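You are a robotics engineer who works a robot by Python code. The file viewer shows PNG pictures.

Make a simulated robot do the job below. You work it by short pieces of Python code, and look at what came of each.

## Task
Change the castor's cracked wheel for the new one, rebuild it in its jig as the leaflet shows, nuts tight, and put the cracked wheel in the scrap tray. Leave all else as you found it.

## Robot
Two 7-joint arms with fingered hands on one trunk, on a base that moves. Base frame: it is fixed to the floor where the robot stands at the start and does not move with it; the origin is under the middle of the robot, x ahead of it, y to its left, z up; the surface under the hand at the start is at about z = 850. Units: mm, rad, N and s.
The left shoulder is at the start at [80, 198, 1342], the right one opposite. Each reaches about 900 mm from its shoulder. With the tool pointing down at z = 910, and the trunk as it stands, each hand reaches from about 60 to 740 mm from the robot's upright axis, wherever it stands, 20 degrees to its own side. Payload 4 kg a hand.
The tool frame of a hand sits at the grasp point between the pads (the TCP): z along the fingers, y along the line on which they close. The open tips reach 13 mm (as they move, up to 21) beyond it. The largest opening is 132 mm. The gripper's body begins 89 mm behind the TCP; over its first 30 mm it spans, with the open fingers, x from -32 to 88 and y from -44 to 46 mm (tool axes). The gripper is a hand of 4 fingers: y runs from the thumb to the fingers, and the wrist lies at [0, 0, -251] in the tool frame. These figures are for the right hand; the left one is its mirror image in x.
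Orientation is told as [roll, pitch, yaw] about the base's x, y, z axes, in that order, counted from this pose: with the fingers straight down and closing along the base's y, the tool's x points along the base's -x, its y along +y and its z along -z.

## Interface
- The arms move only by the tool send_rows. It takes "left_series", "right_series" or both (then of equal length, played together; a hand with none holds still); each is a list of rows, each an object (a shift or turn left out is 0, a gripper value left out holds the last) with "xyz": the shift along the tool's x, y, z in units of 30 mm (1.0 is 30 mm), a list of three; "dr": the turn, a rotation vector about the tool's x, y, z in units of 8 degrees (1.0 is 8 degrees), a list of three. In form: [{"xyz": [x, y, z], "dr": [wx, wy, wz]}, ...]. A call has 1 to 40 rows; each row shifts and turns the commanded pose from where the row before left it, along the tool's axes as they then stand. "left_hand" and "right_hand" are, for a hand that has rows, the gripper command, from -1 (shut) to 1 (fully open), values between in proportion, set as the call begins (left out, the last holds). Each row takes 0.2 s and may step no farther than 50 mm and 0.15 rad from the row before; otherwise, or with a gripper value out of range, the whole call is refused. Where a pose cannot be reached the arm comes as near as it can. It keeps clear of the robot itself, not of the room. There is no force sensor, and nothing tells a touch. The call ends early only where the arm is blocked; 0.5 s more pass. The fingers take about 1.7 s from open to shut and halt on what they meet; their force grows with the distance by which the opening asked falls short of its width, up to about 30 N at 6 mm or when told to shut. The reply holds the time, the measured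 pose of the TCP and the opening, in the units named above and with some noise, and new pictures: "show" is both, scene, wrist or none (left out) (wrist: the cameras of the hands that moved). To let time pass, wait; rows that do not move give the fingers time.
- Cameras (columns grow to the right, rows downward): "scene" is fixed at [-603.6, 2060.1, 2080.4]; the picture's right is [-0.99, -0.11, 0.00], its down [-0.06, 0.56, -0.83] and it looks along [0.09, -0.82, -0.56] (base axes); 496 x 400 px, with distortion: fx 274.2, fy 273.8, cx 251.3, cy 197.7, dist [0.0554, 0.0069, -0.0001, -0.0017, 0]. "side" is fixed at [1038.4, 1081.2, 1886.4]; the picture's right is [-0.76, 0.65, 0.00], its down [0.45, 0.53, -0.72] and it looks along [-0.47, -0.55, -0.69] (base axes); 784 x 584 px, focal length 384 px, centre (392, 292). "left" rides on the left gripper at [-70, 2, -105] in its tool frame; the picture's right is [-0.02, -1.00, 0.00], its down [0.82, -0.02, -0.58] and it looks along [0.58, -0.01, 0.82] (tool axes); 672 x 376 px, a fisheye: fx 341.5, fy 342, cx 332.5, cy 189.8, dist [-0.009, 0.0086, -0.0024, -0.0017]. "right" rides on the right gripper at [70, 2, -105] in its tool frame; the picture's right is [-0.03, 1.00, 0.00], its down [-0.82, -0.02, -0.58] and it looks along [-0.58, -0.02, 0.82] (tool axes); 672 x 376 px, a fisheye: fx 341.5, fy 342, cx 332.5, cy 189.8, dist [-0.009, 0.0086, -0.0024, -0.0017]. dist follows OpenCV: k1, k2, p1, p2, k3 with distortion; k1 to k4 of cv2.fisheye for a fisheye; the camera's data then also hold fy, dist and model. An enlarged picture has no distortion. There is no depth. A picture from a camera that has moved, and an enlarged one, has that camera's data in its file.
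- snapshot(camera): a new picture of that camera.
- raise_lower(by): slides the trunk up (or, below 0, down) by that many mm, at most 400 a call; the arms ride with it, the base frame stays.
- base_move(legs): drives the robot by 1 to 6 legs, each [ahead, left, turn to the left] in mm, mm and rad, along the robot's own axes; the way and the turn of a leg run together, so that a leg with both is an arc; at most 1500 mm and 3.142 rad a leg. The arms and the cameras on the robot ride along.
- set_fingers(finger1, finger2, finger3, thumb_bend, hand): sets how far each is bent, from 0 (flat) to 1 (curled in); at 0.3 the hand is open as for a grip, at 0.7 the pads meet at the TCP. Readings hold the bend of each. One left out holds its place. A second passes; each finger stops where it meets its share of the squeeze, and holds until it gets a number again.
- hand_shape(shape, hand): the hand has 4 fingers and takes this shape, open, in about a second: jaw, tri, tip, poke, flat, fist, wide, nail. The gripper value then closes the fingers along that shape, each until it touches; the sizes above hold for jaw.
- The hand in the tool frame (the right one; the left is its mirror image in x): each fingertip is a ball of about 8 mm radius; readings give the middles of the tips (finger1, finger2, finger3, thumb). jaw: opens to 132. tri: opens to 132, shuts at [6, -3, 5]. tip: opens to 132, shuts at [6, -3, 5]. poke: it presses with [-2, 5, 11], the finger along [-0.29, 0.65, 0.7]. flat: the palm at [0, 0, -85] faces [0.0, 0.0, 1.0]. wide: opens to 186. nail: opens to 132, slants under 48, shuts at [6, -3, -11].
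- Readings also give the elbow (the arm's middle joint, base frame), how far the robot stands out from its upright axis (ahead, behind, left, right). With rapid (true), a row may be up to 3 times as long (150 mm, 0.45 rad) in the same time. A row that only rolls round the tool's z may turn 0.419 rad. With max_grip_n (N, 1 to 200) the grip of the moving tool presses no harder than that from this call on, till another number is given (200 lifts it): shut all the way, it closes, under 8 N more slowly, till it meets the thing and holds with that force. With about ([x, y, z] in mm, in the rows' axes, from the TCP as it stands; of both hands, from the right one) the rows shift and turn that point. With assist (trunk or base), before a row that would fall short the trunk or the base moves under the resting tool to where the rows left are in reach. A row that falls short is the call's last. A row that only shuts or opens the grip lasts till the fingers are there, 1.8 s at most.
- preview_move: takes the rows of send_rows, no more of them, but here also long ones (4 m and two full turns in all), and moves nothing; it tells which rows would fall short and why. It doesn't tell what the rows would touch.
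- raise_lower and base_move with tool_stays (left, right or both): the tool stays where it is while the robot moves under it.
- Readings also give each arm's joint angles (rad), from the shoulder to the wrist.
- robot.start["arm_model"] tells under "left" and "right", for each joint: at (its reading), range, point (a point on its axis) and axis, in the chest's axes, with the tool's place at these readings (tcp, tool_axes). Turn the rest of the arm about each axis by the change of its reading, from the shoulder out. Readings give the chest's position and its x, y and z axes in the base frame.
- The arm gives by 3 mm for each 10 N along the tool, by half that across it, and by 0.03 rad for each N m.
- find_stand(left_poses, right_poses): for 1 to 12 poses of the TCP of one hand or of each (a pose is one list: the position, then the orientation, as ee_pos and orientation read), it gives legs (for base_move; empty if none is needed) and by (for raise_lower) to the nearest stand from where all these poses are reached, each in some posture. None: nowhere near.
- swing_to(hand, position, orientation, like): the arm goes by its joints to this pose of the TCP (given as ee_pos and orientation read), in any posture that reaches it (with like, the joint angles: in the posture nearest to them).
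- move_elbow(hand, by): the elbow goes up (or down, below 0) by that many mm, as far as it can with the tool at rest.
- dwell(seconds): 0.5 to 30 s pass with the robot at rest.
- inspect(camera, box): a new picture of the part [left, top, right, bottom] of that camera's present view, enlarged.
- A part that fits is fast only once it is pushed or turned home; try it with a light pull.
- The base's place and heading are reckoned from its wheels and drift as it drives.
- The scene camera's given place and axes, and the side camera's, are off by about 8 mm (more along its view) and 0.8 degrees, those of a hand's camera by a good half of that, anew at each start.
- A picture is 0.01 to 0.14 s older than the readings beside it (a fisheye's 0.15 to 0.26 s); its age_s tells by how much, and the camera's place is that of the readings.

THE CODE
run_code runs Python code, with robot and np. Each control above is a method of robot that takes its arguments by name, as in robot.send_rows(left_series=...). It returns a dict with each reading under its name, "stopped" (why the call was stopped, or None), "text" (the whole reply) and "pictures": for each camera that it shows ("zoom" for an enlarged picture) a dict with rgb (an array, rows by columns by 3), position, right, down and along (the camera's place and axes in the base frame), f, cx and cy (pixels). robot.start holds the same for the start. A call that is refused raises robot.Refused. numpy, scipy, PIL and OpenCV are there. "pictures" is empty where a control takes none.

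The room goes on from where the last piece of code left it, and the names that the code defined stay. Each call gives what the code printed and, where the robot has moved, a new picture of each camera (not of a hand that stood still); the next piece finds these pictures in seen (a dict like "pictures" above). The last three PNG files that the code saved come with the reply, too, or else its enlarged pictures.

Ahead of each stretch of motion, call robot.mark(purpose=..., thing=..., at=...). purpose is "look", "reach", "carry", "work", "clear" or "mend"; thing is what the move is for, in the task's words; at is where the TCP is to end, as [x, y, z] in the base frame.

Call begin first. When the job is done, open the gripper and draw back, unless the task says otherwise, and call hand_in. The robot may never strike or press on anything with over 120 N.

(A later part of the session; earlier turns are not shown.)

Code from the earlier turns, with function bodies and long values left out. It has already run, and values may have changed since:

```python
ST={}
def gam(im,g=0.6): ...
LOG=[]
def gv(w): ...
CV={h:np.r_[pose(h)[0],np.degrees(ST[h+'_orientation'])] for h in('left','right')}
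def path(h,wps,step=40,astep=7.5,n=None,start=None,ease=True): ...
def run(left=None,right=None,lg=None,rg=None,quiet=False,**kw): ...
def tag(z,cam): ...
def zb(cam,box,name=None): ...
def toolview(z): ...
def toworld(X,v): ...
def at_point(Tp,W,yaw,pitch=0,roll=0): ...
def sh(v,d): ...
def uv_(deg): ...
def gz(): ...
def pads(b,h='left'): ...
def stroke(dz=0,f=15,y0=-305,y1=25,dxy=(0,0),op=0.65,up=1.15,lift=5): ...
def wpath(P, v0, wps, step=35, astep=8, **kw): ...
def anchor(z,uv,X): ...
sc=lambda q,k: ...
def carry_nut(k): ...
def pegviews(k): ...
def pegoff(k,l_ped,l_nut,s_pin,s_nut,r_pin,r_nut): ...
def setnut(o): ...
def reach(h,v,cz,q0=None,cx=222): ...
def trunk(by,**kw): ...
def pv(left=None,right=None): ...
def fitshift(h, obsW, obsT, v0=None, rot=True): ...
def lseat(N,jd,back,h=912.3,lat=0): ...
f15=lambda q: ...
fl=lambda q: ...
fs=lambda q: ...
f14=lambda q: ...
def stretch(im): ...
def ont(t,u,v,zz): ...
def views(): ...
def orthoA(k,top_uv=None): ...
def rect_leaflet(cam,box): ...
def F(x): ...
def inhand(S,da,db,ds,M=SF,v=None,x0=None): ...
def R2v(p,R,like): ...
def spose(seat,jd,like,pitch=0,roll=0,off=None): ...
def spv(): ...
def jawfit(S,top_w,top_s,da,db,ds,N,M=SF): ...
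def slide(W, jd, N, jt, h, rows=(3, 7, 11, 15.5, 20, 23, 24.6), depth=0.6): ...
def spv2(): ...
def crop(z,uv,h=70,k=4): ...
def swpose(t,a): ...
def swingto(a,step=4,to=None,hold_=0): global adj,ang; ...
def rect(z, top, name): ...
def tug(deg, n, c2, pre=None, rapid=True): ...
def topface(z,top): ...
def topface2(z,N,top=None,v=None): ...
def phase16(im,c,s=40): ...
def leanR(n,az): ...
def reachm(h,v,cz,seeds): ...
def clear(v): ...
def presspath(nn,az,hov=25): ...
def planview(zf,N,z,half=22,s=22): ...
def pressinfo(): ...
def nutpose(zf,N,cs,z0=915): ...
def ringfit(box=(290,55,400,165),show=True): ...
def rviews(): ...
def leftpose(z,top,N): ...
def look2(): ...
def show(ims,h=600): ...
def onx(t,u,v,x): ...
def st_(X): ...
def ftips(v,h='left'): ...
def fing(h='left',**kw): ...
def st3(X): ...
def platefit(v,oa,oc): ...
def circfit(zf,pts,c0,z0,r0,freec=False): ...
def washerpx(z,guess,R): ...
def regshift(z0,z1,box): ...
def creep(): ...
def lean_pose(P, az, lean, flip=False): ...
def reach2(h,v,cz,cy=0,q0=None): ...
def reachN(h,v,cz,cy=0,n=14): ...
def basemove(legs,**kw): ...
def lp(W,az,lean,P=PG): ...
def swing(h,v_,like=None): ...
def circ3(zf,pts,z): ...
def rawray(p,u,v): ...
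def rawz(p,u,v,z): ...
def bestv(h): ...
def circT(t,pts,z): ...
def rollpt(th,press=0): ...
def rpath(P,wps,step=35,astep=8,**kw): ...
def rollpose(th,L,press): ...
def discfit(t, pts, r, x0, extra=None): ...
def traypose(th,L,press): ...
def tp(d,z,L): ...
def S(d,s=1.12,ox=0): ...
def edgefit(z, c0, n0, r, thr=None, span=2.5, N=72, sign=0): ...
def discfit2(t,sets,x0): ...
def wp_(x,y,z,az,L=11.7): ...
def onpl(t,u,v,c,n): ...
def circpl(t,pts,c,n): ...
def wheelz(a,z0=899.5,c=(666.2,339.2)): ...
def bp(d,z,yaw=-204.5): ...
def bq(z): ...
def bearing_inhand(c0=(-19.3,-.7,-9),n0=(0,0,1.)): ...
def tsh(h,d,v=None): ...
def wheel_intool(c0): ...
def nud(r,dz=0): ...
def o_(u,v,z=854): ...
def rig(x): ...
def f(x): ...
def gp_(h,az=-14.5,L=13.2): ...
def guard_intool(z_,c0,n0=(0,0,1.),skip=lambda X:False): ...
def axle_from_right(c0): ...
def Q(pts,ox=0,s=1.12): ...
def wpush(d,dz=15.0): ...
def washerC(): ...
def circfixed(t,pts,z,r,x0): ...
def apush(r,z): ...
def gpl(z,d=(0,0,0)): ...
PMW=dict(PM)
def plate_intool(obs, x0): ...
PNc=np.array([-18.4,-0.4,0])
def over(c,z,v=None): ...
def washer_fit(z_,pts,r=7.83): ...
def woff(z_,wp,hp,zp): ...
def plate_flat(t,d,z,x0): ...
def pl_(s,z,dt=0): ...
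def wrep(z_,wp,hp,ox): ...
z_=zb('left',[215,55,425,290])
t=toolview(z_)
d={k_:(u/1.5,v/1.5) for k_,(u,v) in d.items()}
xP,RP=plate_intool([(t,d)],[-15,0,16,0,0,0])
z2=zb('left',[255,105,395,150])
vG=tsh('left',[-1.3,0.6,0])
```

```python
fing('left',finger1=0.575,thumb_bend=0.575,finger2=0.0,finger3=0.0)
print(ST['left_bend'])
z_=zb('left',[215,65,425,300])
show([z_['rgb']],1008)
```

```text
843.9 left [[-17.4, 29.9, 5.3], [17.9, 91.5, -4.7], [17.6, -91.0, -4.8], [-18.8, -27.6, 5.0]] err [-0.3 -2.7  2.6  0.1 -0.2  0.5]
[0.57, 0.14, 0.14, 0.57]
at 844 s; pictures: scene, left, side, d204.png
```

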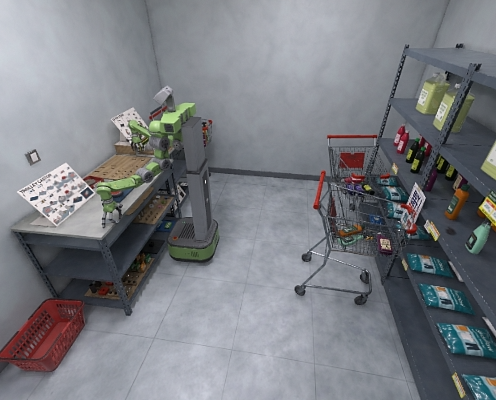

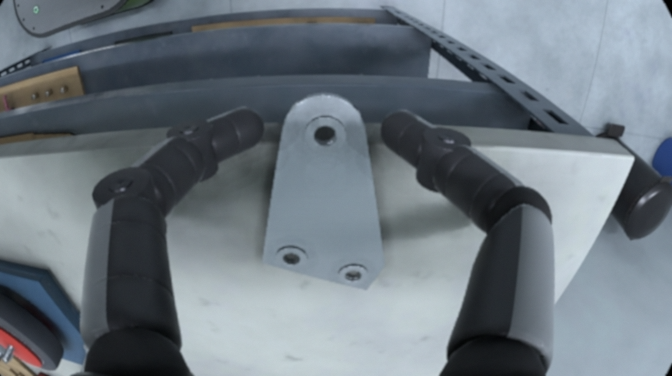

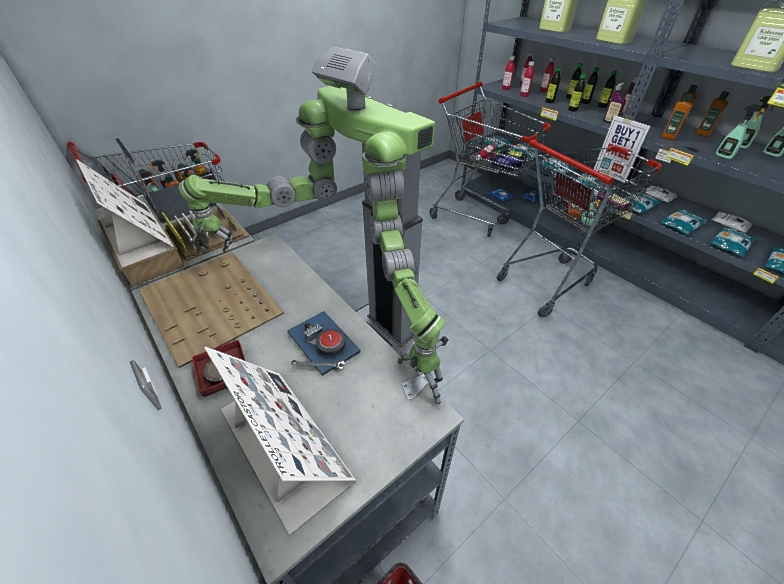

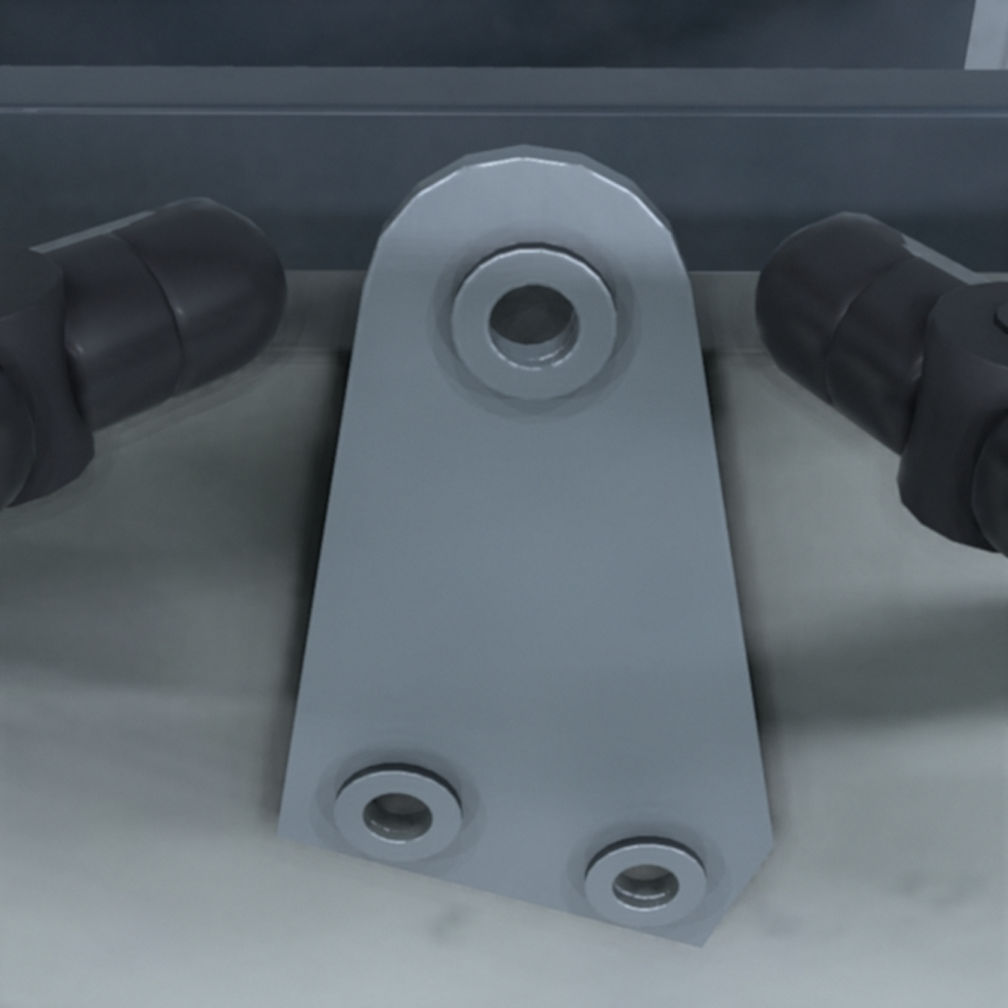

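```python
def pfit(z_,d,x0,sc_=1.5):
    t=toolview(z_);d={k_:(u/sc_,v/sc_) for k_,(u,v) in d.items()}
    return plate_intool([(t,d)],x0)
xP,RP=pfit(z_,{'A':(534,323),'B':(398,816),'C':(645,884),'t0':(527,157),'p1':(277,836),'p2':(704,946),'p3':(773,844)},[-15,0,10,0,0,0])
t=toolview(z_)
for q in [(300,349),(340,350),(720,350),(780,351)]:
    print(ont(t,q[0]/1.5,q[1]/1.5,xP[2]+3).round(1))
```

```text
plate in tool [-14.45  -0.55  10.42  -0.61  -0.08   0.29] res 0.46
[-8.7 22.3 13.4]
[-8.7 18.3 13.4]
[ -9.8 -19.7  13.4]
[ -9.9 -25.7  13.4]
at 844 s; pictures: none, as the robot has not moved
```

```python
v0_=tsh('left',[-0.3,-0.5,0])
run(left=[sh(v0_,[0,0,-2]),sh(v0_,[0,0,-4.5]),sh(v0_,[0,0,-6.5]),sh(v0_,[0,0,-7.8]),sh(v0_,[0,0,-7.8]),sh(v0_,[0,0,-7.8])])
print(ST['left_fingertips'],ST['left_bend'])
z_=zb('left',[215,75,425,310])
show([z_['rgb']],1008)
```

```text
845.3 l cmd [ 525.9  631.7  853.2    0.     0.  -184. ] err [-1.6  -1.71  3.3   0.06 -0.17  0.53] camerr [-0.61 -0.58  4.    0.08 -0.16  0.61] w 39.4 q [1.107, 0.098, 1.061, 0.641, 0.813, -2.258, -1.922] chestz 1278.2
[[-17.4, 29.9, 5.3], [18.1, 103.6, -13.3], [18.0, -103.5, -13.3], [-19.2, -25.1, 2.6]] [0.57, 0.0, 0.0, 0.58]
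at 845 s; pictures: scene, left, side, d205.png
```

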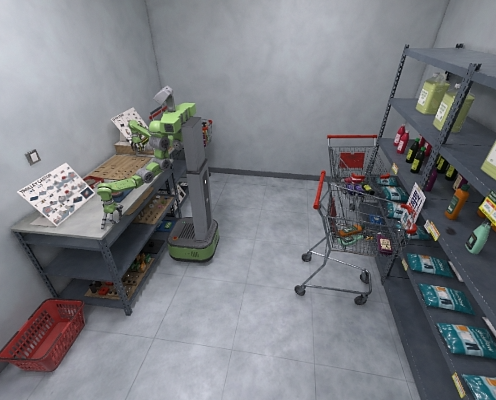

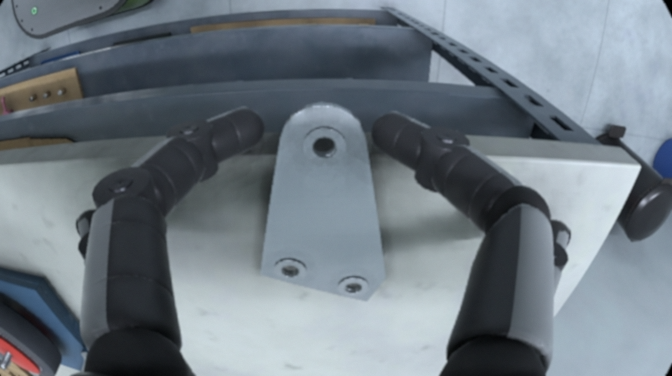

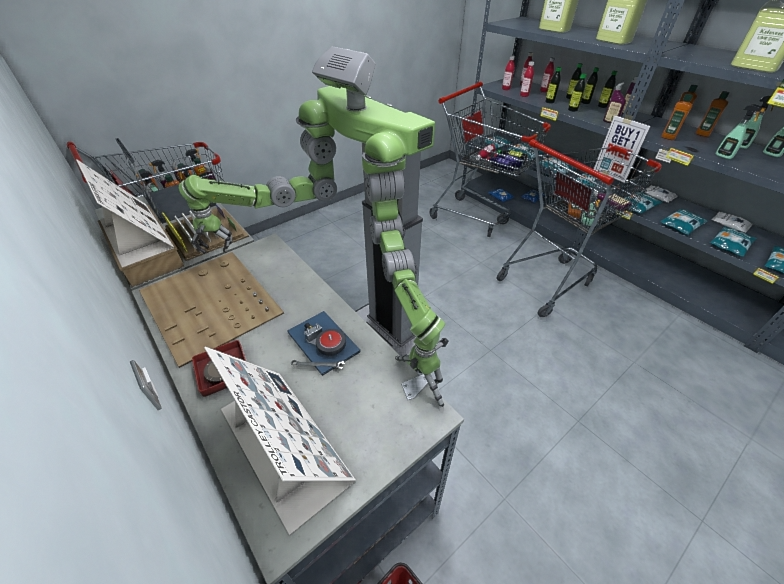

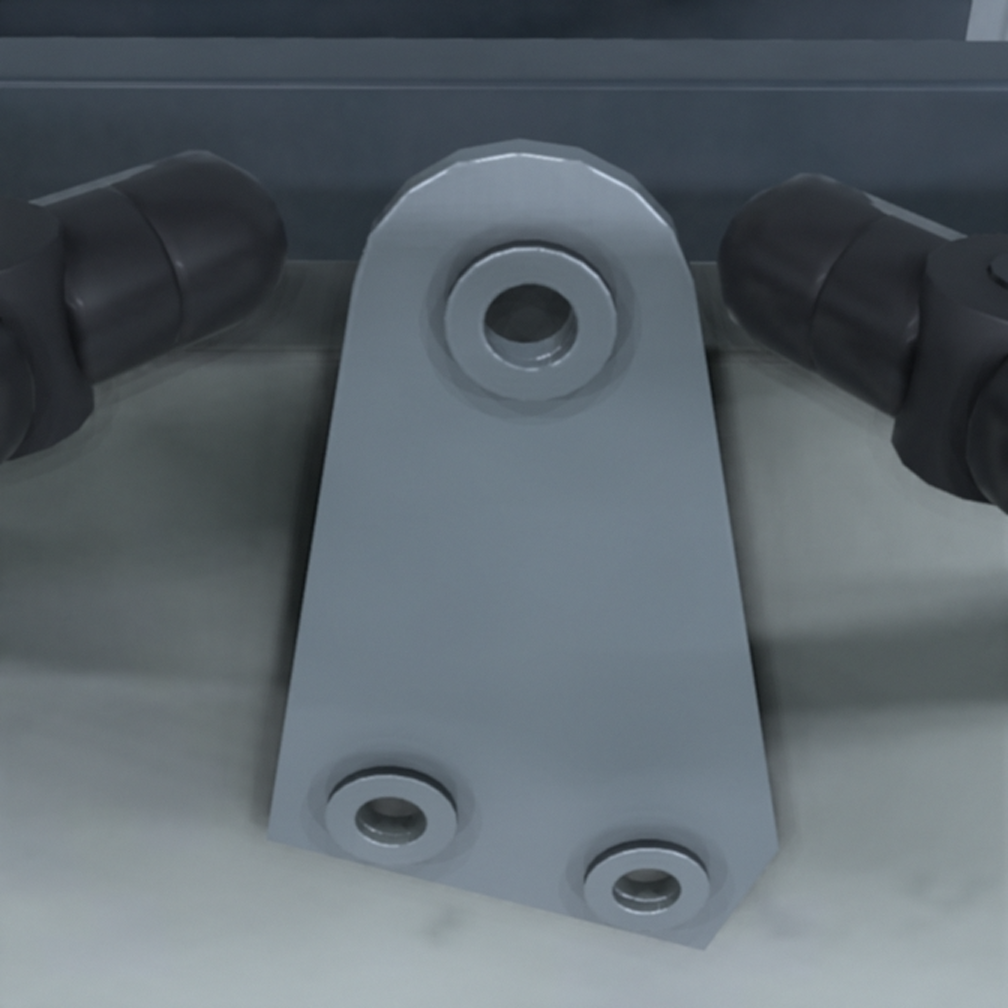

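```python
xP,RP=pfit(z_,{'A':(531,324),'B':(391,818),'C':(646,887),'t0':(523,153),'p1':(268,838),'p2':(705,949),'p3':(778,847)},[-15,0,3,0,0,0])
t=toolview(z_)
for q in [(300,347),(340,348),(720,348),(780,349)]:
    print(ont(t,q[0]/1.5,q[1]/1.5,xP[2]+3).round(1))
z2=zb('left',[345,90,445,190]);z3=zb('left',[195,85,295,185]);show([gam(z3['rgb'],0.6),gam(z2['rgb'],0.6)],800)
```

```text
plate in tool [-12.93  -0.46   3.88  -0.36   0.03   0.31] res 0.47
[-7.2 21.4  6.9]
[-7.2 17.5  6.9]
[ -8.4 -19.2   6.9]
[ -8.4 -25.    6.9]
at 845 s; pictures: d206.png
```

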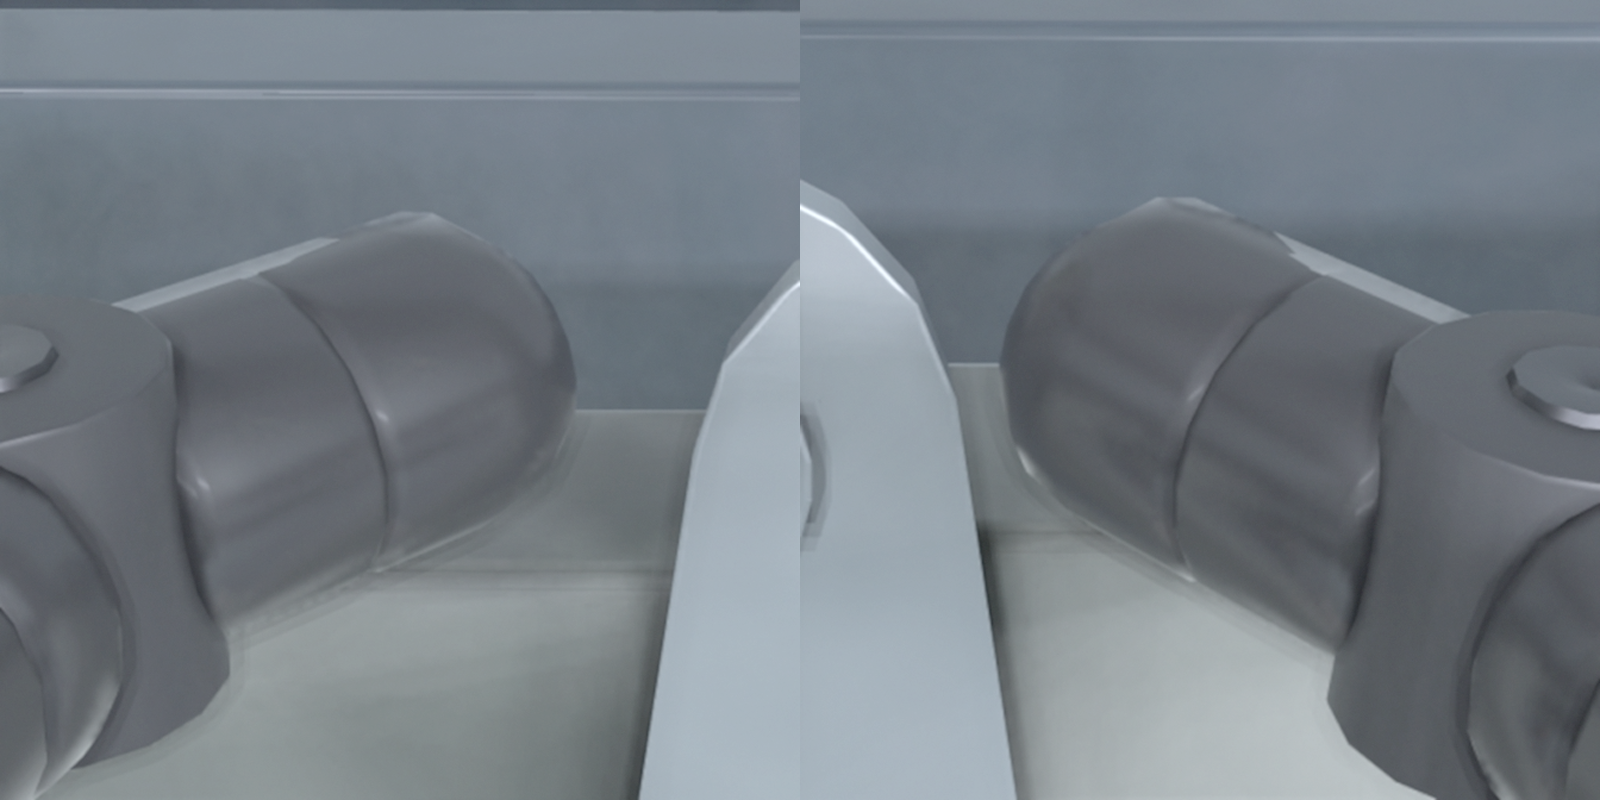

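```python
fing('left',finger1=0.585,thumb_bend=0.572)
print(ST['left_bend'])
z_=zb('left',[215,75,425,310])
show([z_['rgb']],700)
```

```text
846.2 left [[-18.2, 28.1, 5.9], [18.1, 103.6, -13.3], [18.0, -103.5, -13.3], [-19.0, -25.1, 3.0]] err [-1.6 -1.7  3.3  0.1 -0.2  0.5]
[0.58, 0.0, 0.0, 0.58]
at 846 s; pictures: scene, side, d207.png
```

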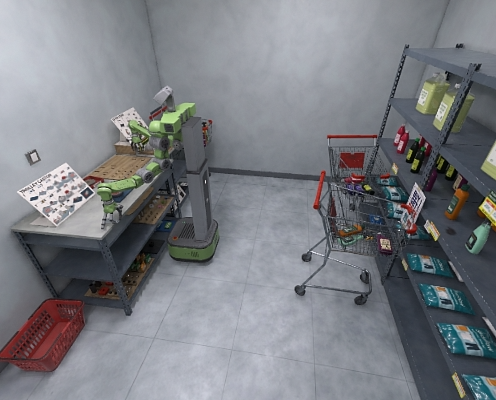

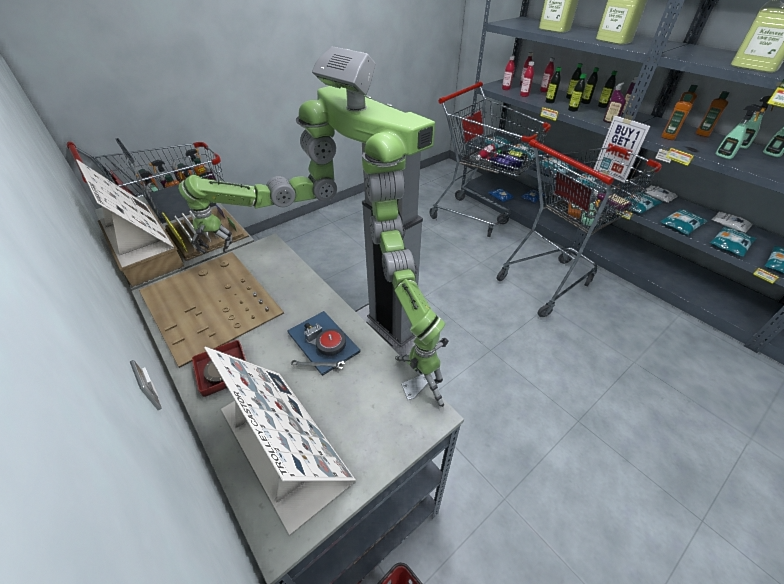

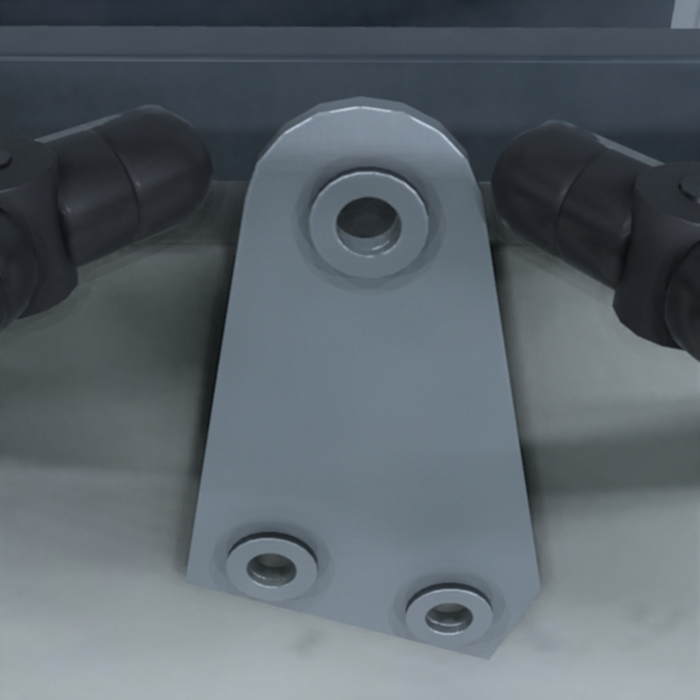

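```python
import re,json
print(LOG[-1])
out=[]
for i,tx in enumerate(LOG):
    m=re.search(r'left_fingertips: (\[\[.*?\]\])',tx);b=re.search(r'left_bend: (\[.*?\])',tx)
    if m and b:
        f=np.array(json.loads(m.group(1)));bb=json.loads(b.group(1))
        if 0.5<=bb[3]<=0.62 and f[3,2]>-2: out.append((i,bb,f[0,1:],f[3,1:]))
for o in out[::max(1,len(out)//50)]: print(o)
```

```text
time_s: 845.3
left_ee_pos: [524.3, 630.0, 856.5]
left_orientation: [0.001, -0.003, 3.081]
left_grip_width: 39.4
left_shape: fingers
left_bend: [0.57, 0.0, 0.0, 0.58]
left_fingertips: [[-17.4, 29.9, 5.3], [18.1, 103.6, -13.3], [18.0, -103.5, -13.3], [-19.2, -25.1, 2.6]]
left_joint angles: [1.107, 0.098, 1.061, 0.641, 0.813, -2.258, -1.922]
left_elbow: [384.7, 356.1, 1077.2]
right_ee_pos: [771.7, -291.8, 963.9]
right_orientation: [-0.006, 0.073, -2.179]
right_grip_width: 61.3
right_shape: nail
right_bend: [0.52, 0.52, 0.52, 0.4]
right_fingertips: [[18.5, 38.4, -1.6], [-18.0, 38.7, -2.0], [-18.1, -39.2, -2.0], [18.8, -39.2, -1.5]]
right_joint angles: [0.222, 0.042, 1.414, 0.527, 1.112, -2.564, 1.445]
right_elbow: [475.3, -243.0, 1127.9]
left joints allow a turn about the tool's z of: [1.222, -5.061]
trunk travel left (down, up): [-690.0, 150.0]
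robot x, y, heading: [223.8, -7.2, -0.011]
stands out: [628.0, 275.0, 751.0, 362.0]
chest position: [222.5, -5.0, 1278.2]
chest axes: [[1.0, -0.0042, -0.002], [0.0042, 1.0, -0.0009], [0.002, 0.0009, 1.0]]
(128, [0.61, 0.62, 0.62, 0.6], array([23.4,  4.1]), array([-23.6,   4.7]))
(129, [0.6, 0.6, 0.6, 0.6], array([24.1,  4.9]), array([-23.6,   4.7]))
(148, [0.6, 0.65, 0.69, 0.61], array([24.6,  5.4]), array([-25.2,   7.7]))
(149, [0.6, 0.65, 0.7, 0.61], array([24.6,  5.4]), array([-25.2,   7.7]))
(156, [0.6, 0.64, 0.64, 0.6], array([23. ,  5.3]), array([-25.1,   6.2]))
(186, [0.6, 0.56, 0.56, 0.6], array([25.5,  5. ]), array([-21.6,   4.3]))
(198, [0.57, 0.52, 0.53, 0.6], array([29.4,  6.2]), array([-26.9,   5.6]))
(199, [0.57, 0.52, 0.53, 0.6], array([29.4,  6.2]), array([-26.9,   5.6]))
(200, [0.57, 0.52, 0.53, 0.6], array([29.4,  6.2]), array([-26.9,   5.6]))
(201, [0.57, 0.52, 0.53, 0.6], array([29.4,  6.2]), array([-26.9,   5.6]))
(202, [0.57, 0.52, 0.53, 0.6], array([29.4,  6.2]), array([-26.9,   5.6]))
(203, [0.57, 0.52, 0.53, 0.6], array([29.4,  6.2]), array([-26.9,   5.6]))
(204, [0.57, 0.52, 0.53, 0.6], array([29.4,  6.2]), array([-26.9,   5.6]))
(205, [0.57, 0.52, 0.53, 0.6], array([29.4,  6.2]), array([-26.9,   5.6]))
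(206, [0.59, 0.57, 0.57, 0.58], array([25.8,  5.2]), array([-26. ,   5.1]))
(207, [0.59, 0.57, 0.57, 0.58], array([25.8,  5.2]), array([-26. ,   5.1]))
(208, [0.59, 0.57, 0.57, 0.58], array([25.8,  5.2]), array([-26. ,   5.1]))
(209, [0.59, 0.57, 0.57, 0.58], array([25.8,  5.2]), array([-26. ,   5.1]))
(210, [0.59, 0.57, 0.57, 0.58], array([25.8,  5.2]), array([-26. ,   5.1]))
(211, [0.59, 0.57, 0.57, 0.58], array([25.8,  5.2]), array([-26. ,   5.1]))
(212, [0.59, 0.57, 0.57, 0.58], array([25.8,  5.2]), array([-26. ,   5.1]))
(213, [0.59, 0.57, 0.57, 0.58], array([25.8,  5.2]), array([-26. ,   5.1]))
(214, [0.59, 0.57, 0.57, 0.58], array([25.8,  5.2]), array([-26. ,   5.1]))
(215, [0.59, 0.57, 0.57, 0.58], array([25.8,  5.2]), array([-26. ,   5.1]))
(216, [0.59, 0.57, 0.57, 0.58], array([25.8,  5.2]), array([-26. ,   5.1]))
(217, [0.59, 0.57, 0.57, 0.58], array([25.8,  5.2]), array([-26. ,   5.1]))
(218, [0.59, 0.57, 0.57, 0.58], array([25.8,  5.2]), array([-26. ,   5.1]))
(219, [0.59, 0.57, 0.57, 0.58], array([25.8,  5.2]), array([-26. ,   5.1]))
(220, [0.59, 0.57, 0.57, 0.58], array([25.8,  5.2]), array([-26. ,   5.1]))
(221, [0.59, 0.57, 0.57, 0.58], array([25.8,  5.2]), array([-26. ,   5.1]))
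(222, [0.59, 0.57, 0.57, 0.58], array([25.8,  5.2]), array([-26. ,   5.1]))
(223, [0.59, 0.57, 0.57, 0.58], array([25.8,  5.2]), array([-26. ,   5.1]))
(224, [0.59, 0.57, 0.57, 0.58], array([25.8,  5.2]), array([-26. ,   5.1]))
(225, [0.59, 0.57, 0.57, 0.58], array([25.8,  5.2]), array([-26. ,   5.1]))
(226, [0.59, 0.57, 0.57, 0.58], array([25.8,  5.2]), array([-26. ,   5.1]))
(227, [0.59, 0.57, 0.57, 0.58], array([25.8,  5.2]), array([-26. ,   5.1]))
(228, [0.59, 0.57, 0.57, 0.58], array([25.8,  5.2]), array([-26. ,   5.1]))
(229, [0.59, 0.57, 0.57, 0.58], array([25.8,  5.2]), array([-26. ,   5.1]))
(230, [0.59, 0.57, 0.57, 0.58], array([25.8,  5.2]), array([-26. ,   5.1]))
(231, [0.59, 0.57, 0.57, 0.58], array([25.8,  5.2]), array([-26. ,   5.1]))
(232, [0.59, 0.57, 0.57, 0.58], array([25.8,  5.2]), array([-26. ,   5.1]))
(233, [0.59, 0.57, 0.57, 0.58], array([25.8,  5.2]), array([-26. ,   5.1]))
(234, [0.59, 0.57, 0.57, 0.58], array([25.8,  5.2]), array([-26. ,   5.1]))
(235, [0.59, 0.57, 0.57, 0.58], array([25.8,  5.2]), array([-26. ,   5.1]))
(236, [0.59, 0.57, 0.57, 0.58], array([25.8,  5.2]), array([-26. ,   5.1]))
(237, [0.59, 0.57, 0.57, 0.58], array([25.8,  5.2]), array([-26. ,   5.1]))
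(238, [0.59, 0.57, 0.57, 0.58], array([25.8,  5.2]), array([-26. ,   5.1]))
(239, [0.59, 0.57, 0.57, 0.58], array([25.8,  5.2]), array([-26. ,   5.1]))
(240, [0.59, 0.57, 0.57, 0.58], array([25.8,  5.2]), array([-26. ,   5.1]))
(241, [0.59, 0.57, 0.57, 0.58], array([25.8,  5.2]), array([-26. ,   5.1]))
(242, [0.59, 0.57, 0.57, 0.58], array([25.8,  5.2]), array([-26. ,   5.1]))
(243, [0.59, 0.57, 0.57, 0.58], array([25.8,  5.2]), array([-26. ,   5.1]))
(244, [0.59, 0.57, 0.57, 0.58], array([25.8,  5.2]), array([-26. ,   5.1]))
(354, [0.55, 0.29, 0.29, 0.55], array([32.8,  5.7]), array([-31.9,   5.8]))
(355, [0.57, 0.0, 0.0, 0.58], array([29.9,  5.3]), array([-25.1,   2.6]))
at 846 s; pictures: none, as the robot has not moved
```

```python
robot.mark(purpose='reach',thing='upper plate',at=list(CV['left'][:3].round(1)))
fing('left',finger1=0.605,thumb_bend=0.585)
print(ST['left_bend'])
z_=zb('left',[215,75,425,310])
show([z_['rgb']],700)
```

```text
847.1 left [[-18.1, 25.4, 5.2], [18.1, 103.6, -13.3], [18.0, -103.5, -13.3], [-19.0, -25.1, 3.0]] err [-1.6 -1.7  3.3  0.1 -0.2  0.5]
[0.6, 0.0, 0.0, 0.58]
at 847 s; pictures: scene, left, side, d208.png
```

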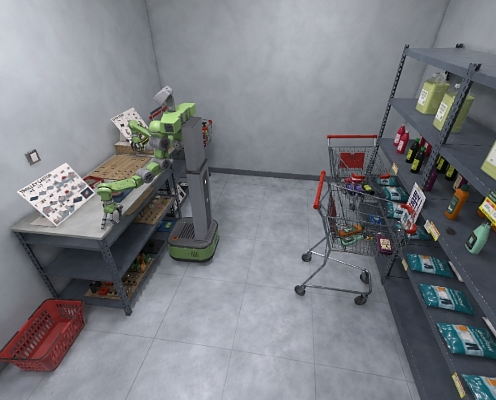

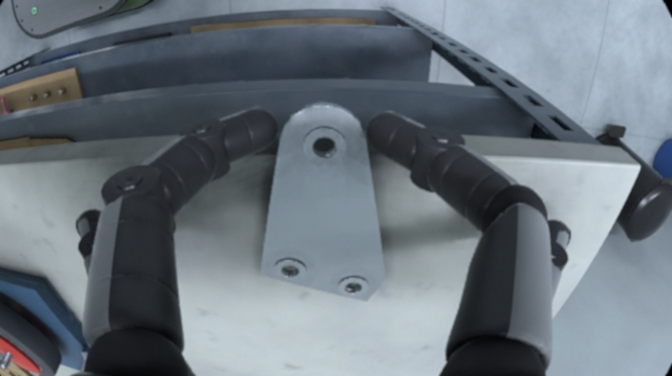

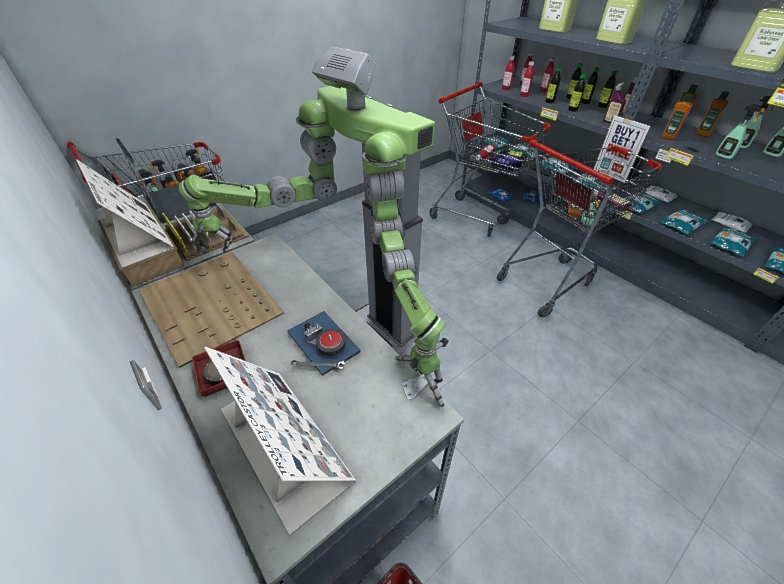

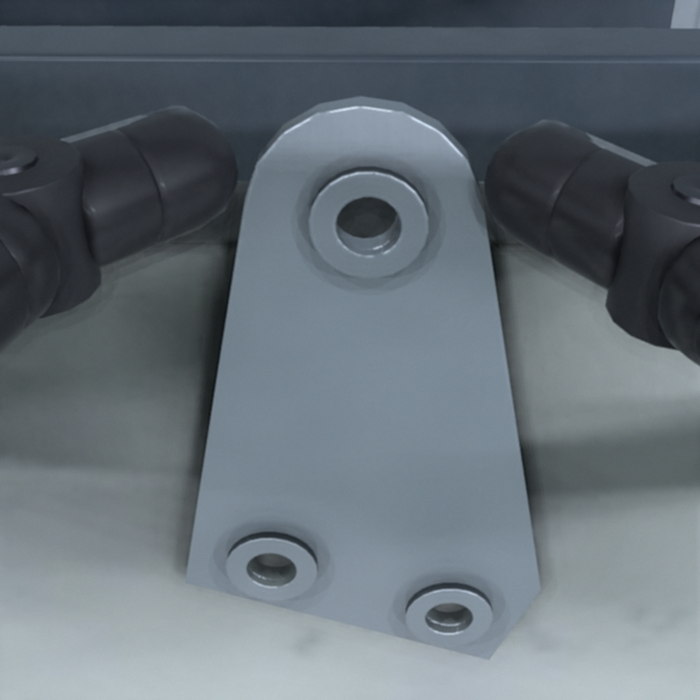

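```python
fing('left',finger1=0.635,thumb_bend=0.612)
print(ST['left_bend'])
z_=zb('left',[215,75,425,310])
show([z_['rgb']],1008)
```

```text
848.2 left [[-18.4, 21.9, 6.1], [18.1, 103.6, -13.3], [18.0, -103.5, -13.3], [-17.8, -17.3, 1.8]] err [-1.8 -1.5  3.8  0.1 -0.2  0.5]
[0.61, 0.0, 0.0, 0.61]
at 848 s; pictures: scene, left, side, d209.png
```

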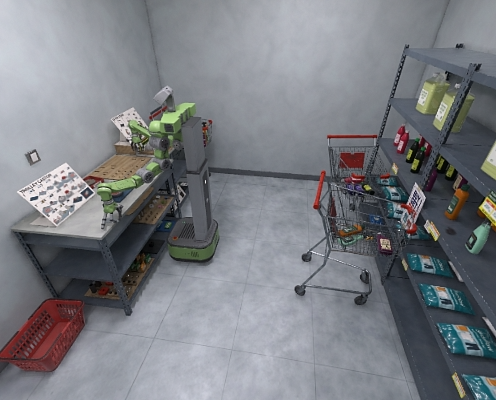

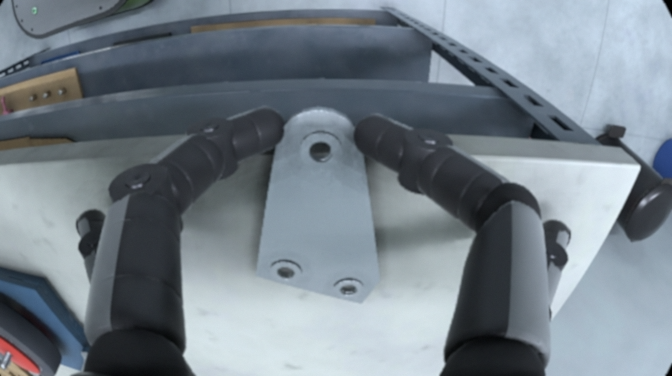

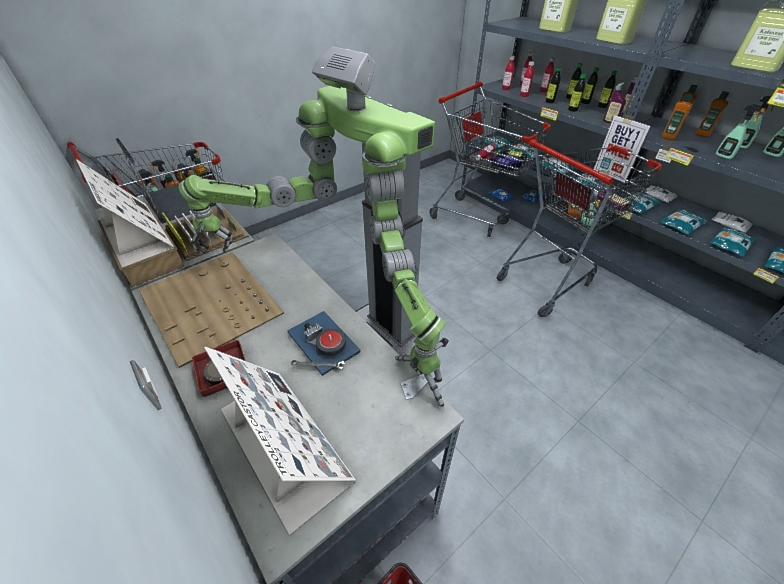

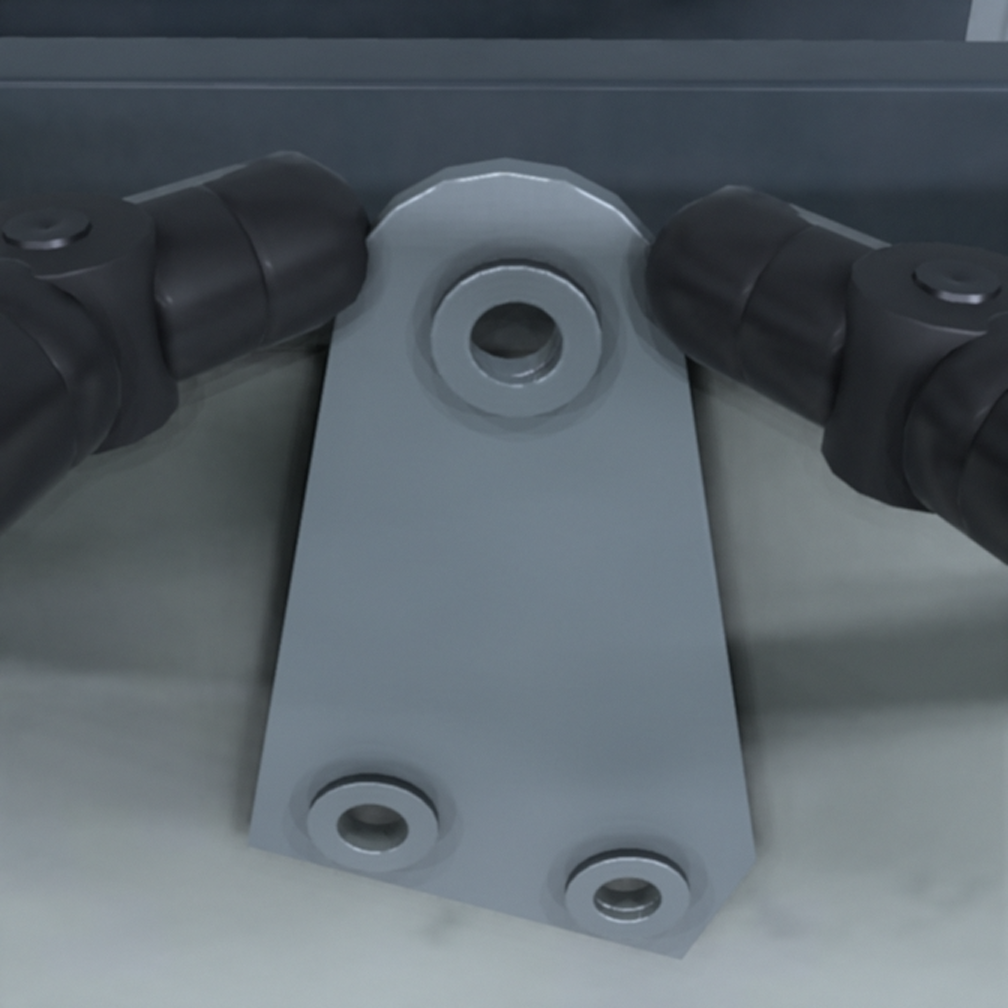

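```python
robot.mark(purpose='work',thing='upper plate out over the bench edge',at=[518,632,853])
v0_=CV['left'].copy()
run(left=[tsh('left',[-d_,0,0],v0_) for d_ in (1,2.5,4.5,6.5,8,8,8)])
print(ST['left_fingertips'],ST['left_bend'])
z_=zb('left',[215,75,425,310])
show([z_['rgb']],1008)
```

```text
849.8 l cmd [ 517.9  632.3  853.2    0.     0.  -184. ] err [-1.12 -1.87  3.    0.06 -0.17  0.53] camerr [ 0.73 -1.74  2.97 -0.03 -0.19  0.53] w 24.6 q [1.122, 0.08, 1.07, 0.651, 0.815, -2.264, -1.934] chestz 1278.2
[[-18.0, 19.4, 5.1], [18.1, 103.6, -13.3], [18.0, -103.5, -13.3], [-17.8, -20.1, 3.5]] [0.63, 0.0, 0.0, 0.61]
at 850 s; pictures: scene, left, side, d210.png
```

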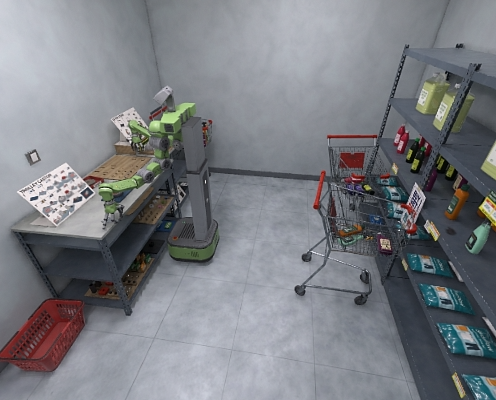

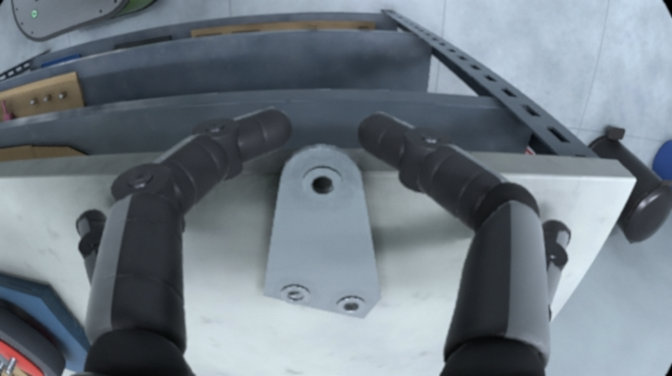

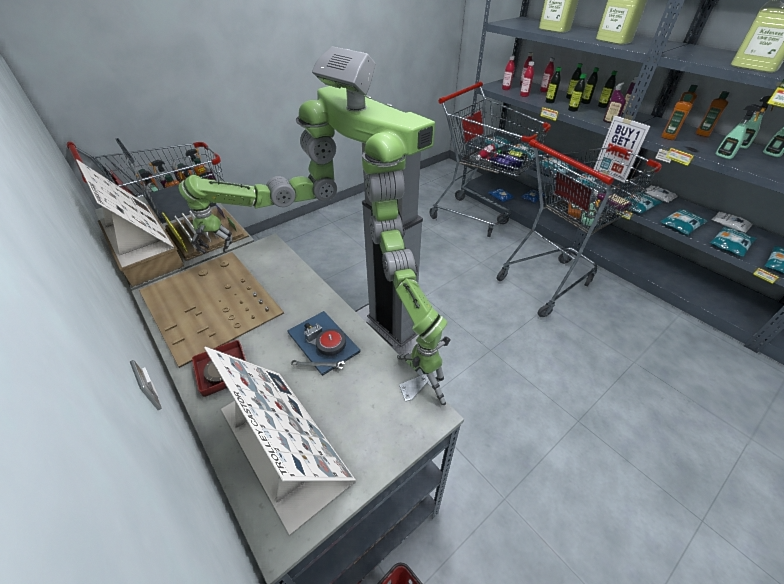

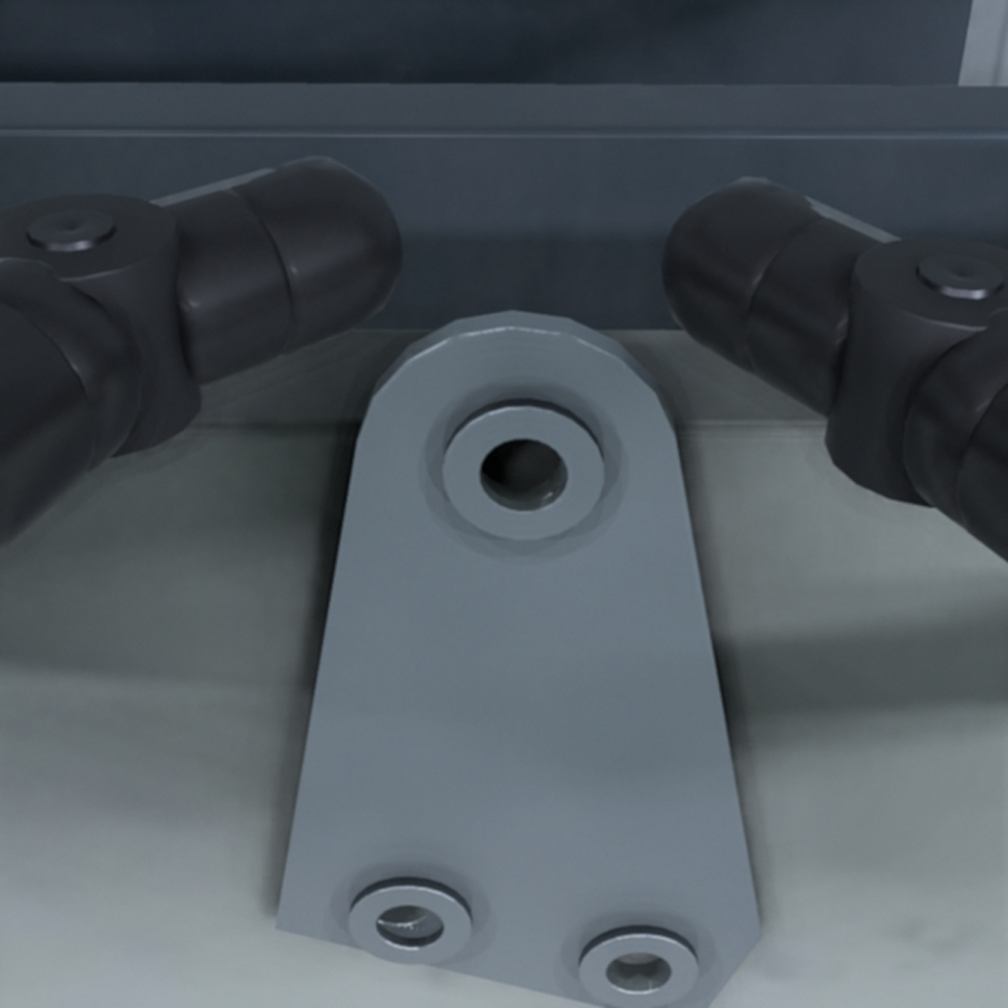

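```python
z_=zb('left',[215,115,425,340])
zA_=zb('left',[298,158,346,206])
show([z_['rgb'],gam(zA_['rgb'],0.7)],900)
```

```text
at 850 s; pictures: d211.png
```

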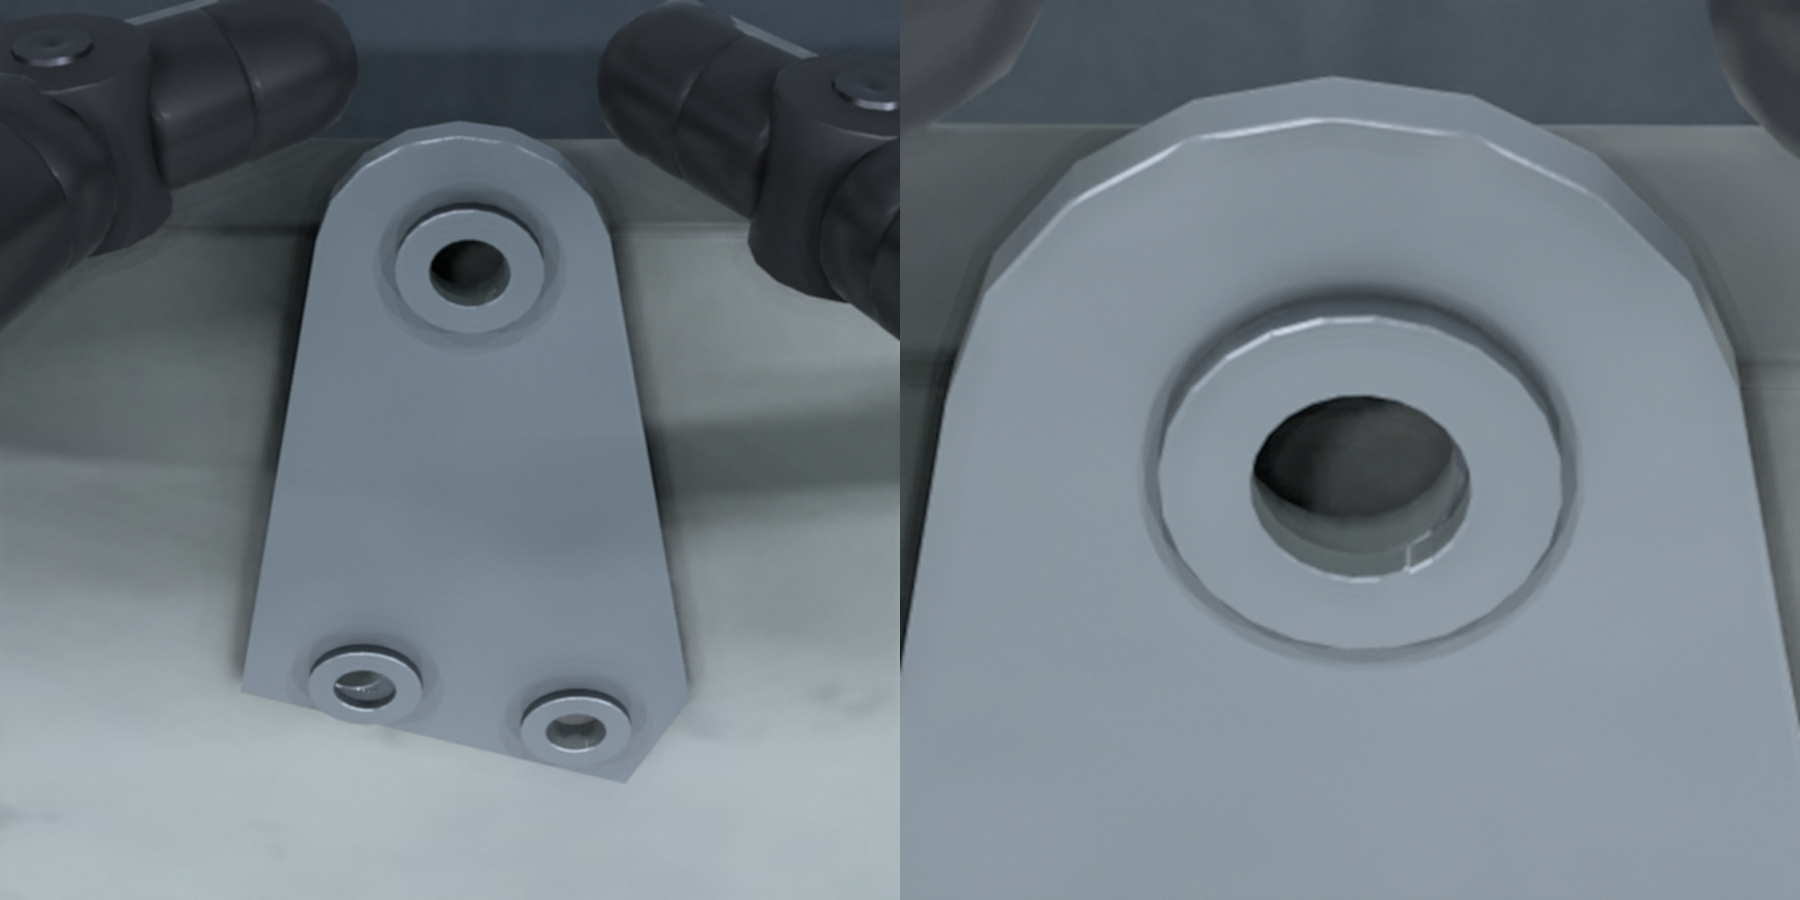

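```python
s9=900/672
xP,RP=pfit(z_,{'A':(469,272),'t0':(459,139),'p1':(242,691),'p2':(627,782),'p3':(690,692)},[0,0,3,0,0,0],s9)
t=toolview(z_)
for q in [(250,226),(650,226)]:
    print(ont(t,q[0]/s9,q[1]/s9,xP[2]+3).round(1))
for nm,q in (('B',(365,689)),('C',(576,733))):
    w_=ont(t,q[0]/s9,q[1]/s9,xP[2]-1.6);print(nm,(RP.T@(w_-xP[:3])-PMW[nm]).round(1))
vNow=CV['left'].copy()
def PW(st,v=vNow): return toworld(xP[:3]+RP@np.r_[st,0],v)
for k_ in ('A','B','C','p1','p2'): print(k_,PW(PMW[k_][:2]).round(1))
e_=PW(PMW['p2'][:2])-PW(PMW['p1'][:2]);print(np.degrees(np.arctan2(e_[1],e_[0]))-90)
```

```text
plate in tool [ 3.71  0.35  3.51 -0.7   0.07 -0.03] res 0.64
[ 1.4 23.5  6.5]
[  0.1 -19.9   6.5]
B [ 3.7  2.2 -0.3]
C [1.1 0.6 0.1]
A [521.6 631.7 849.7]
B [588.  611.8 850. ]
C [601.8 642.6 849.6]
p1 [593.3 596.2 850.2]
p2 [617.5 650.7 849.5]
-23.949449061074716
at 850 s; pictures: none, as the robot has not moved
```

```python
ee=uv_(66.05);nn=uv_(-23.95)
Pst=PW(PMW['p1'][:2])+21.5*ee+12*nn
vP0=at_point(PNc,[Pst[0],Pst[1],852],-204);print(vP0)
robot.mark(purpose='mend',thing='upper plate, to push it out over the bench edge',at=list(vP0[:3].round(1)))
v0_=CV['left'].copy()
run(left=path('left',[sh(v0_,[0,0,12]),sh(v0_,[8,-1,22])],step=15,ease=False),quiet=True)
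run(left=path('left',[sh(vP0,[-5,0,22])],n=9),lg=gv(16))
print(ST['left_shape'],ST['left_fingertips'])
```

```text
[ 629.677  603.124  852.       0.       0.    -204.   ]
852.9 l cmd [ 624.7  603.1  874.     0.     0.  -204. ] err [ 0.62 -2.72  4.2   0.29  0.    0.3 ] camerr [ 1.8  -3.09  1.31  0.2  -0.15  0.26] w 19.5 q [0.909, 0.264, 0.977, 0.564, 0.826, -2.274, -2.066] chestz 1278.2
nail [[-18.4, 16.7, -11.5], [17.9, 15.5, -11.1], [17.7, -15.6, -11.4], [-18.2, -18.4, -11.1]]
at 853 s; pictures: scene, left, side
```

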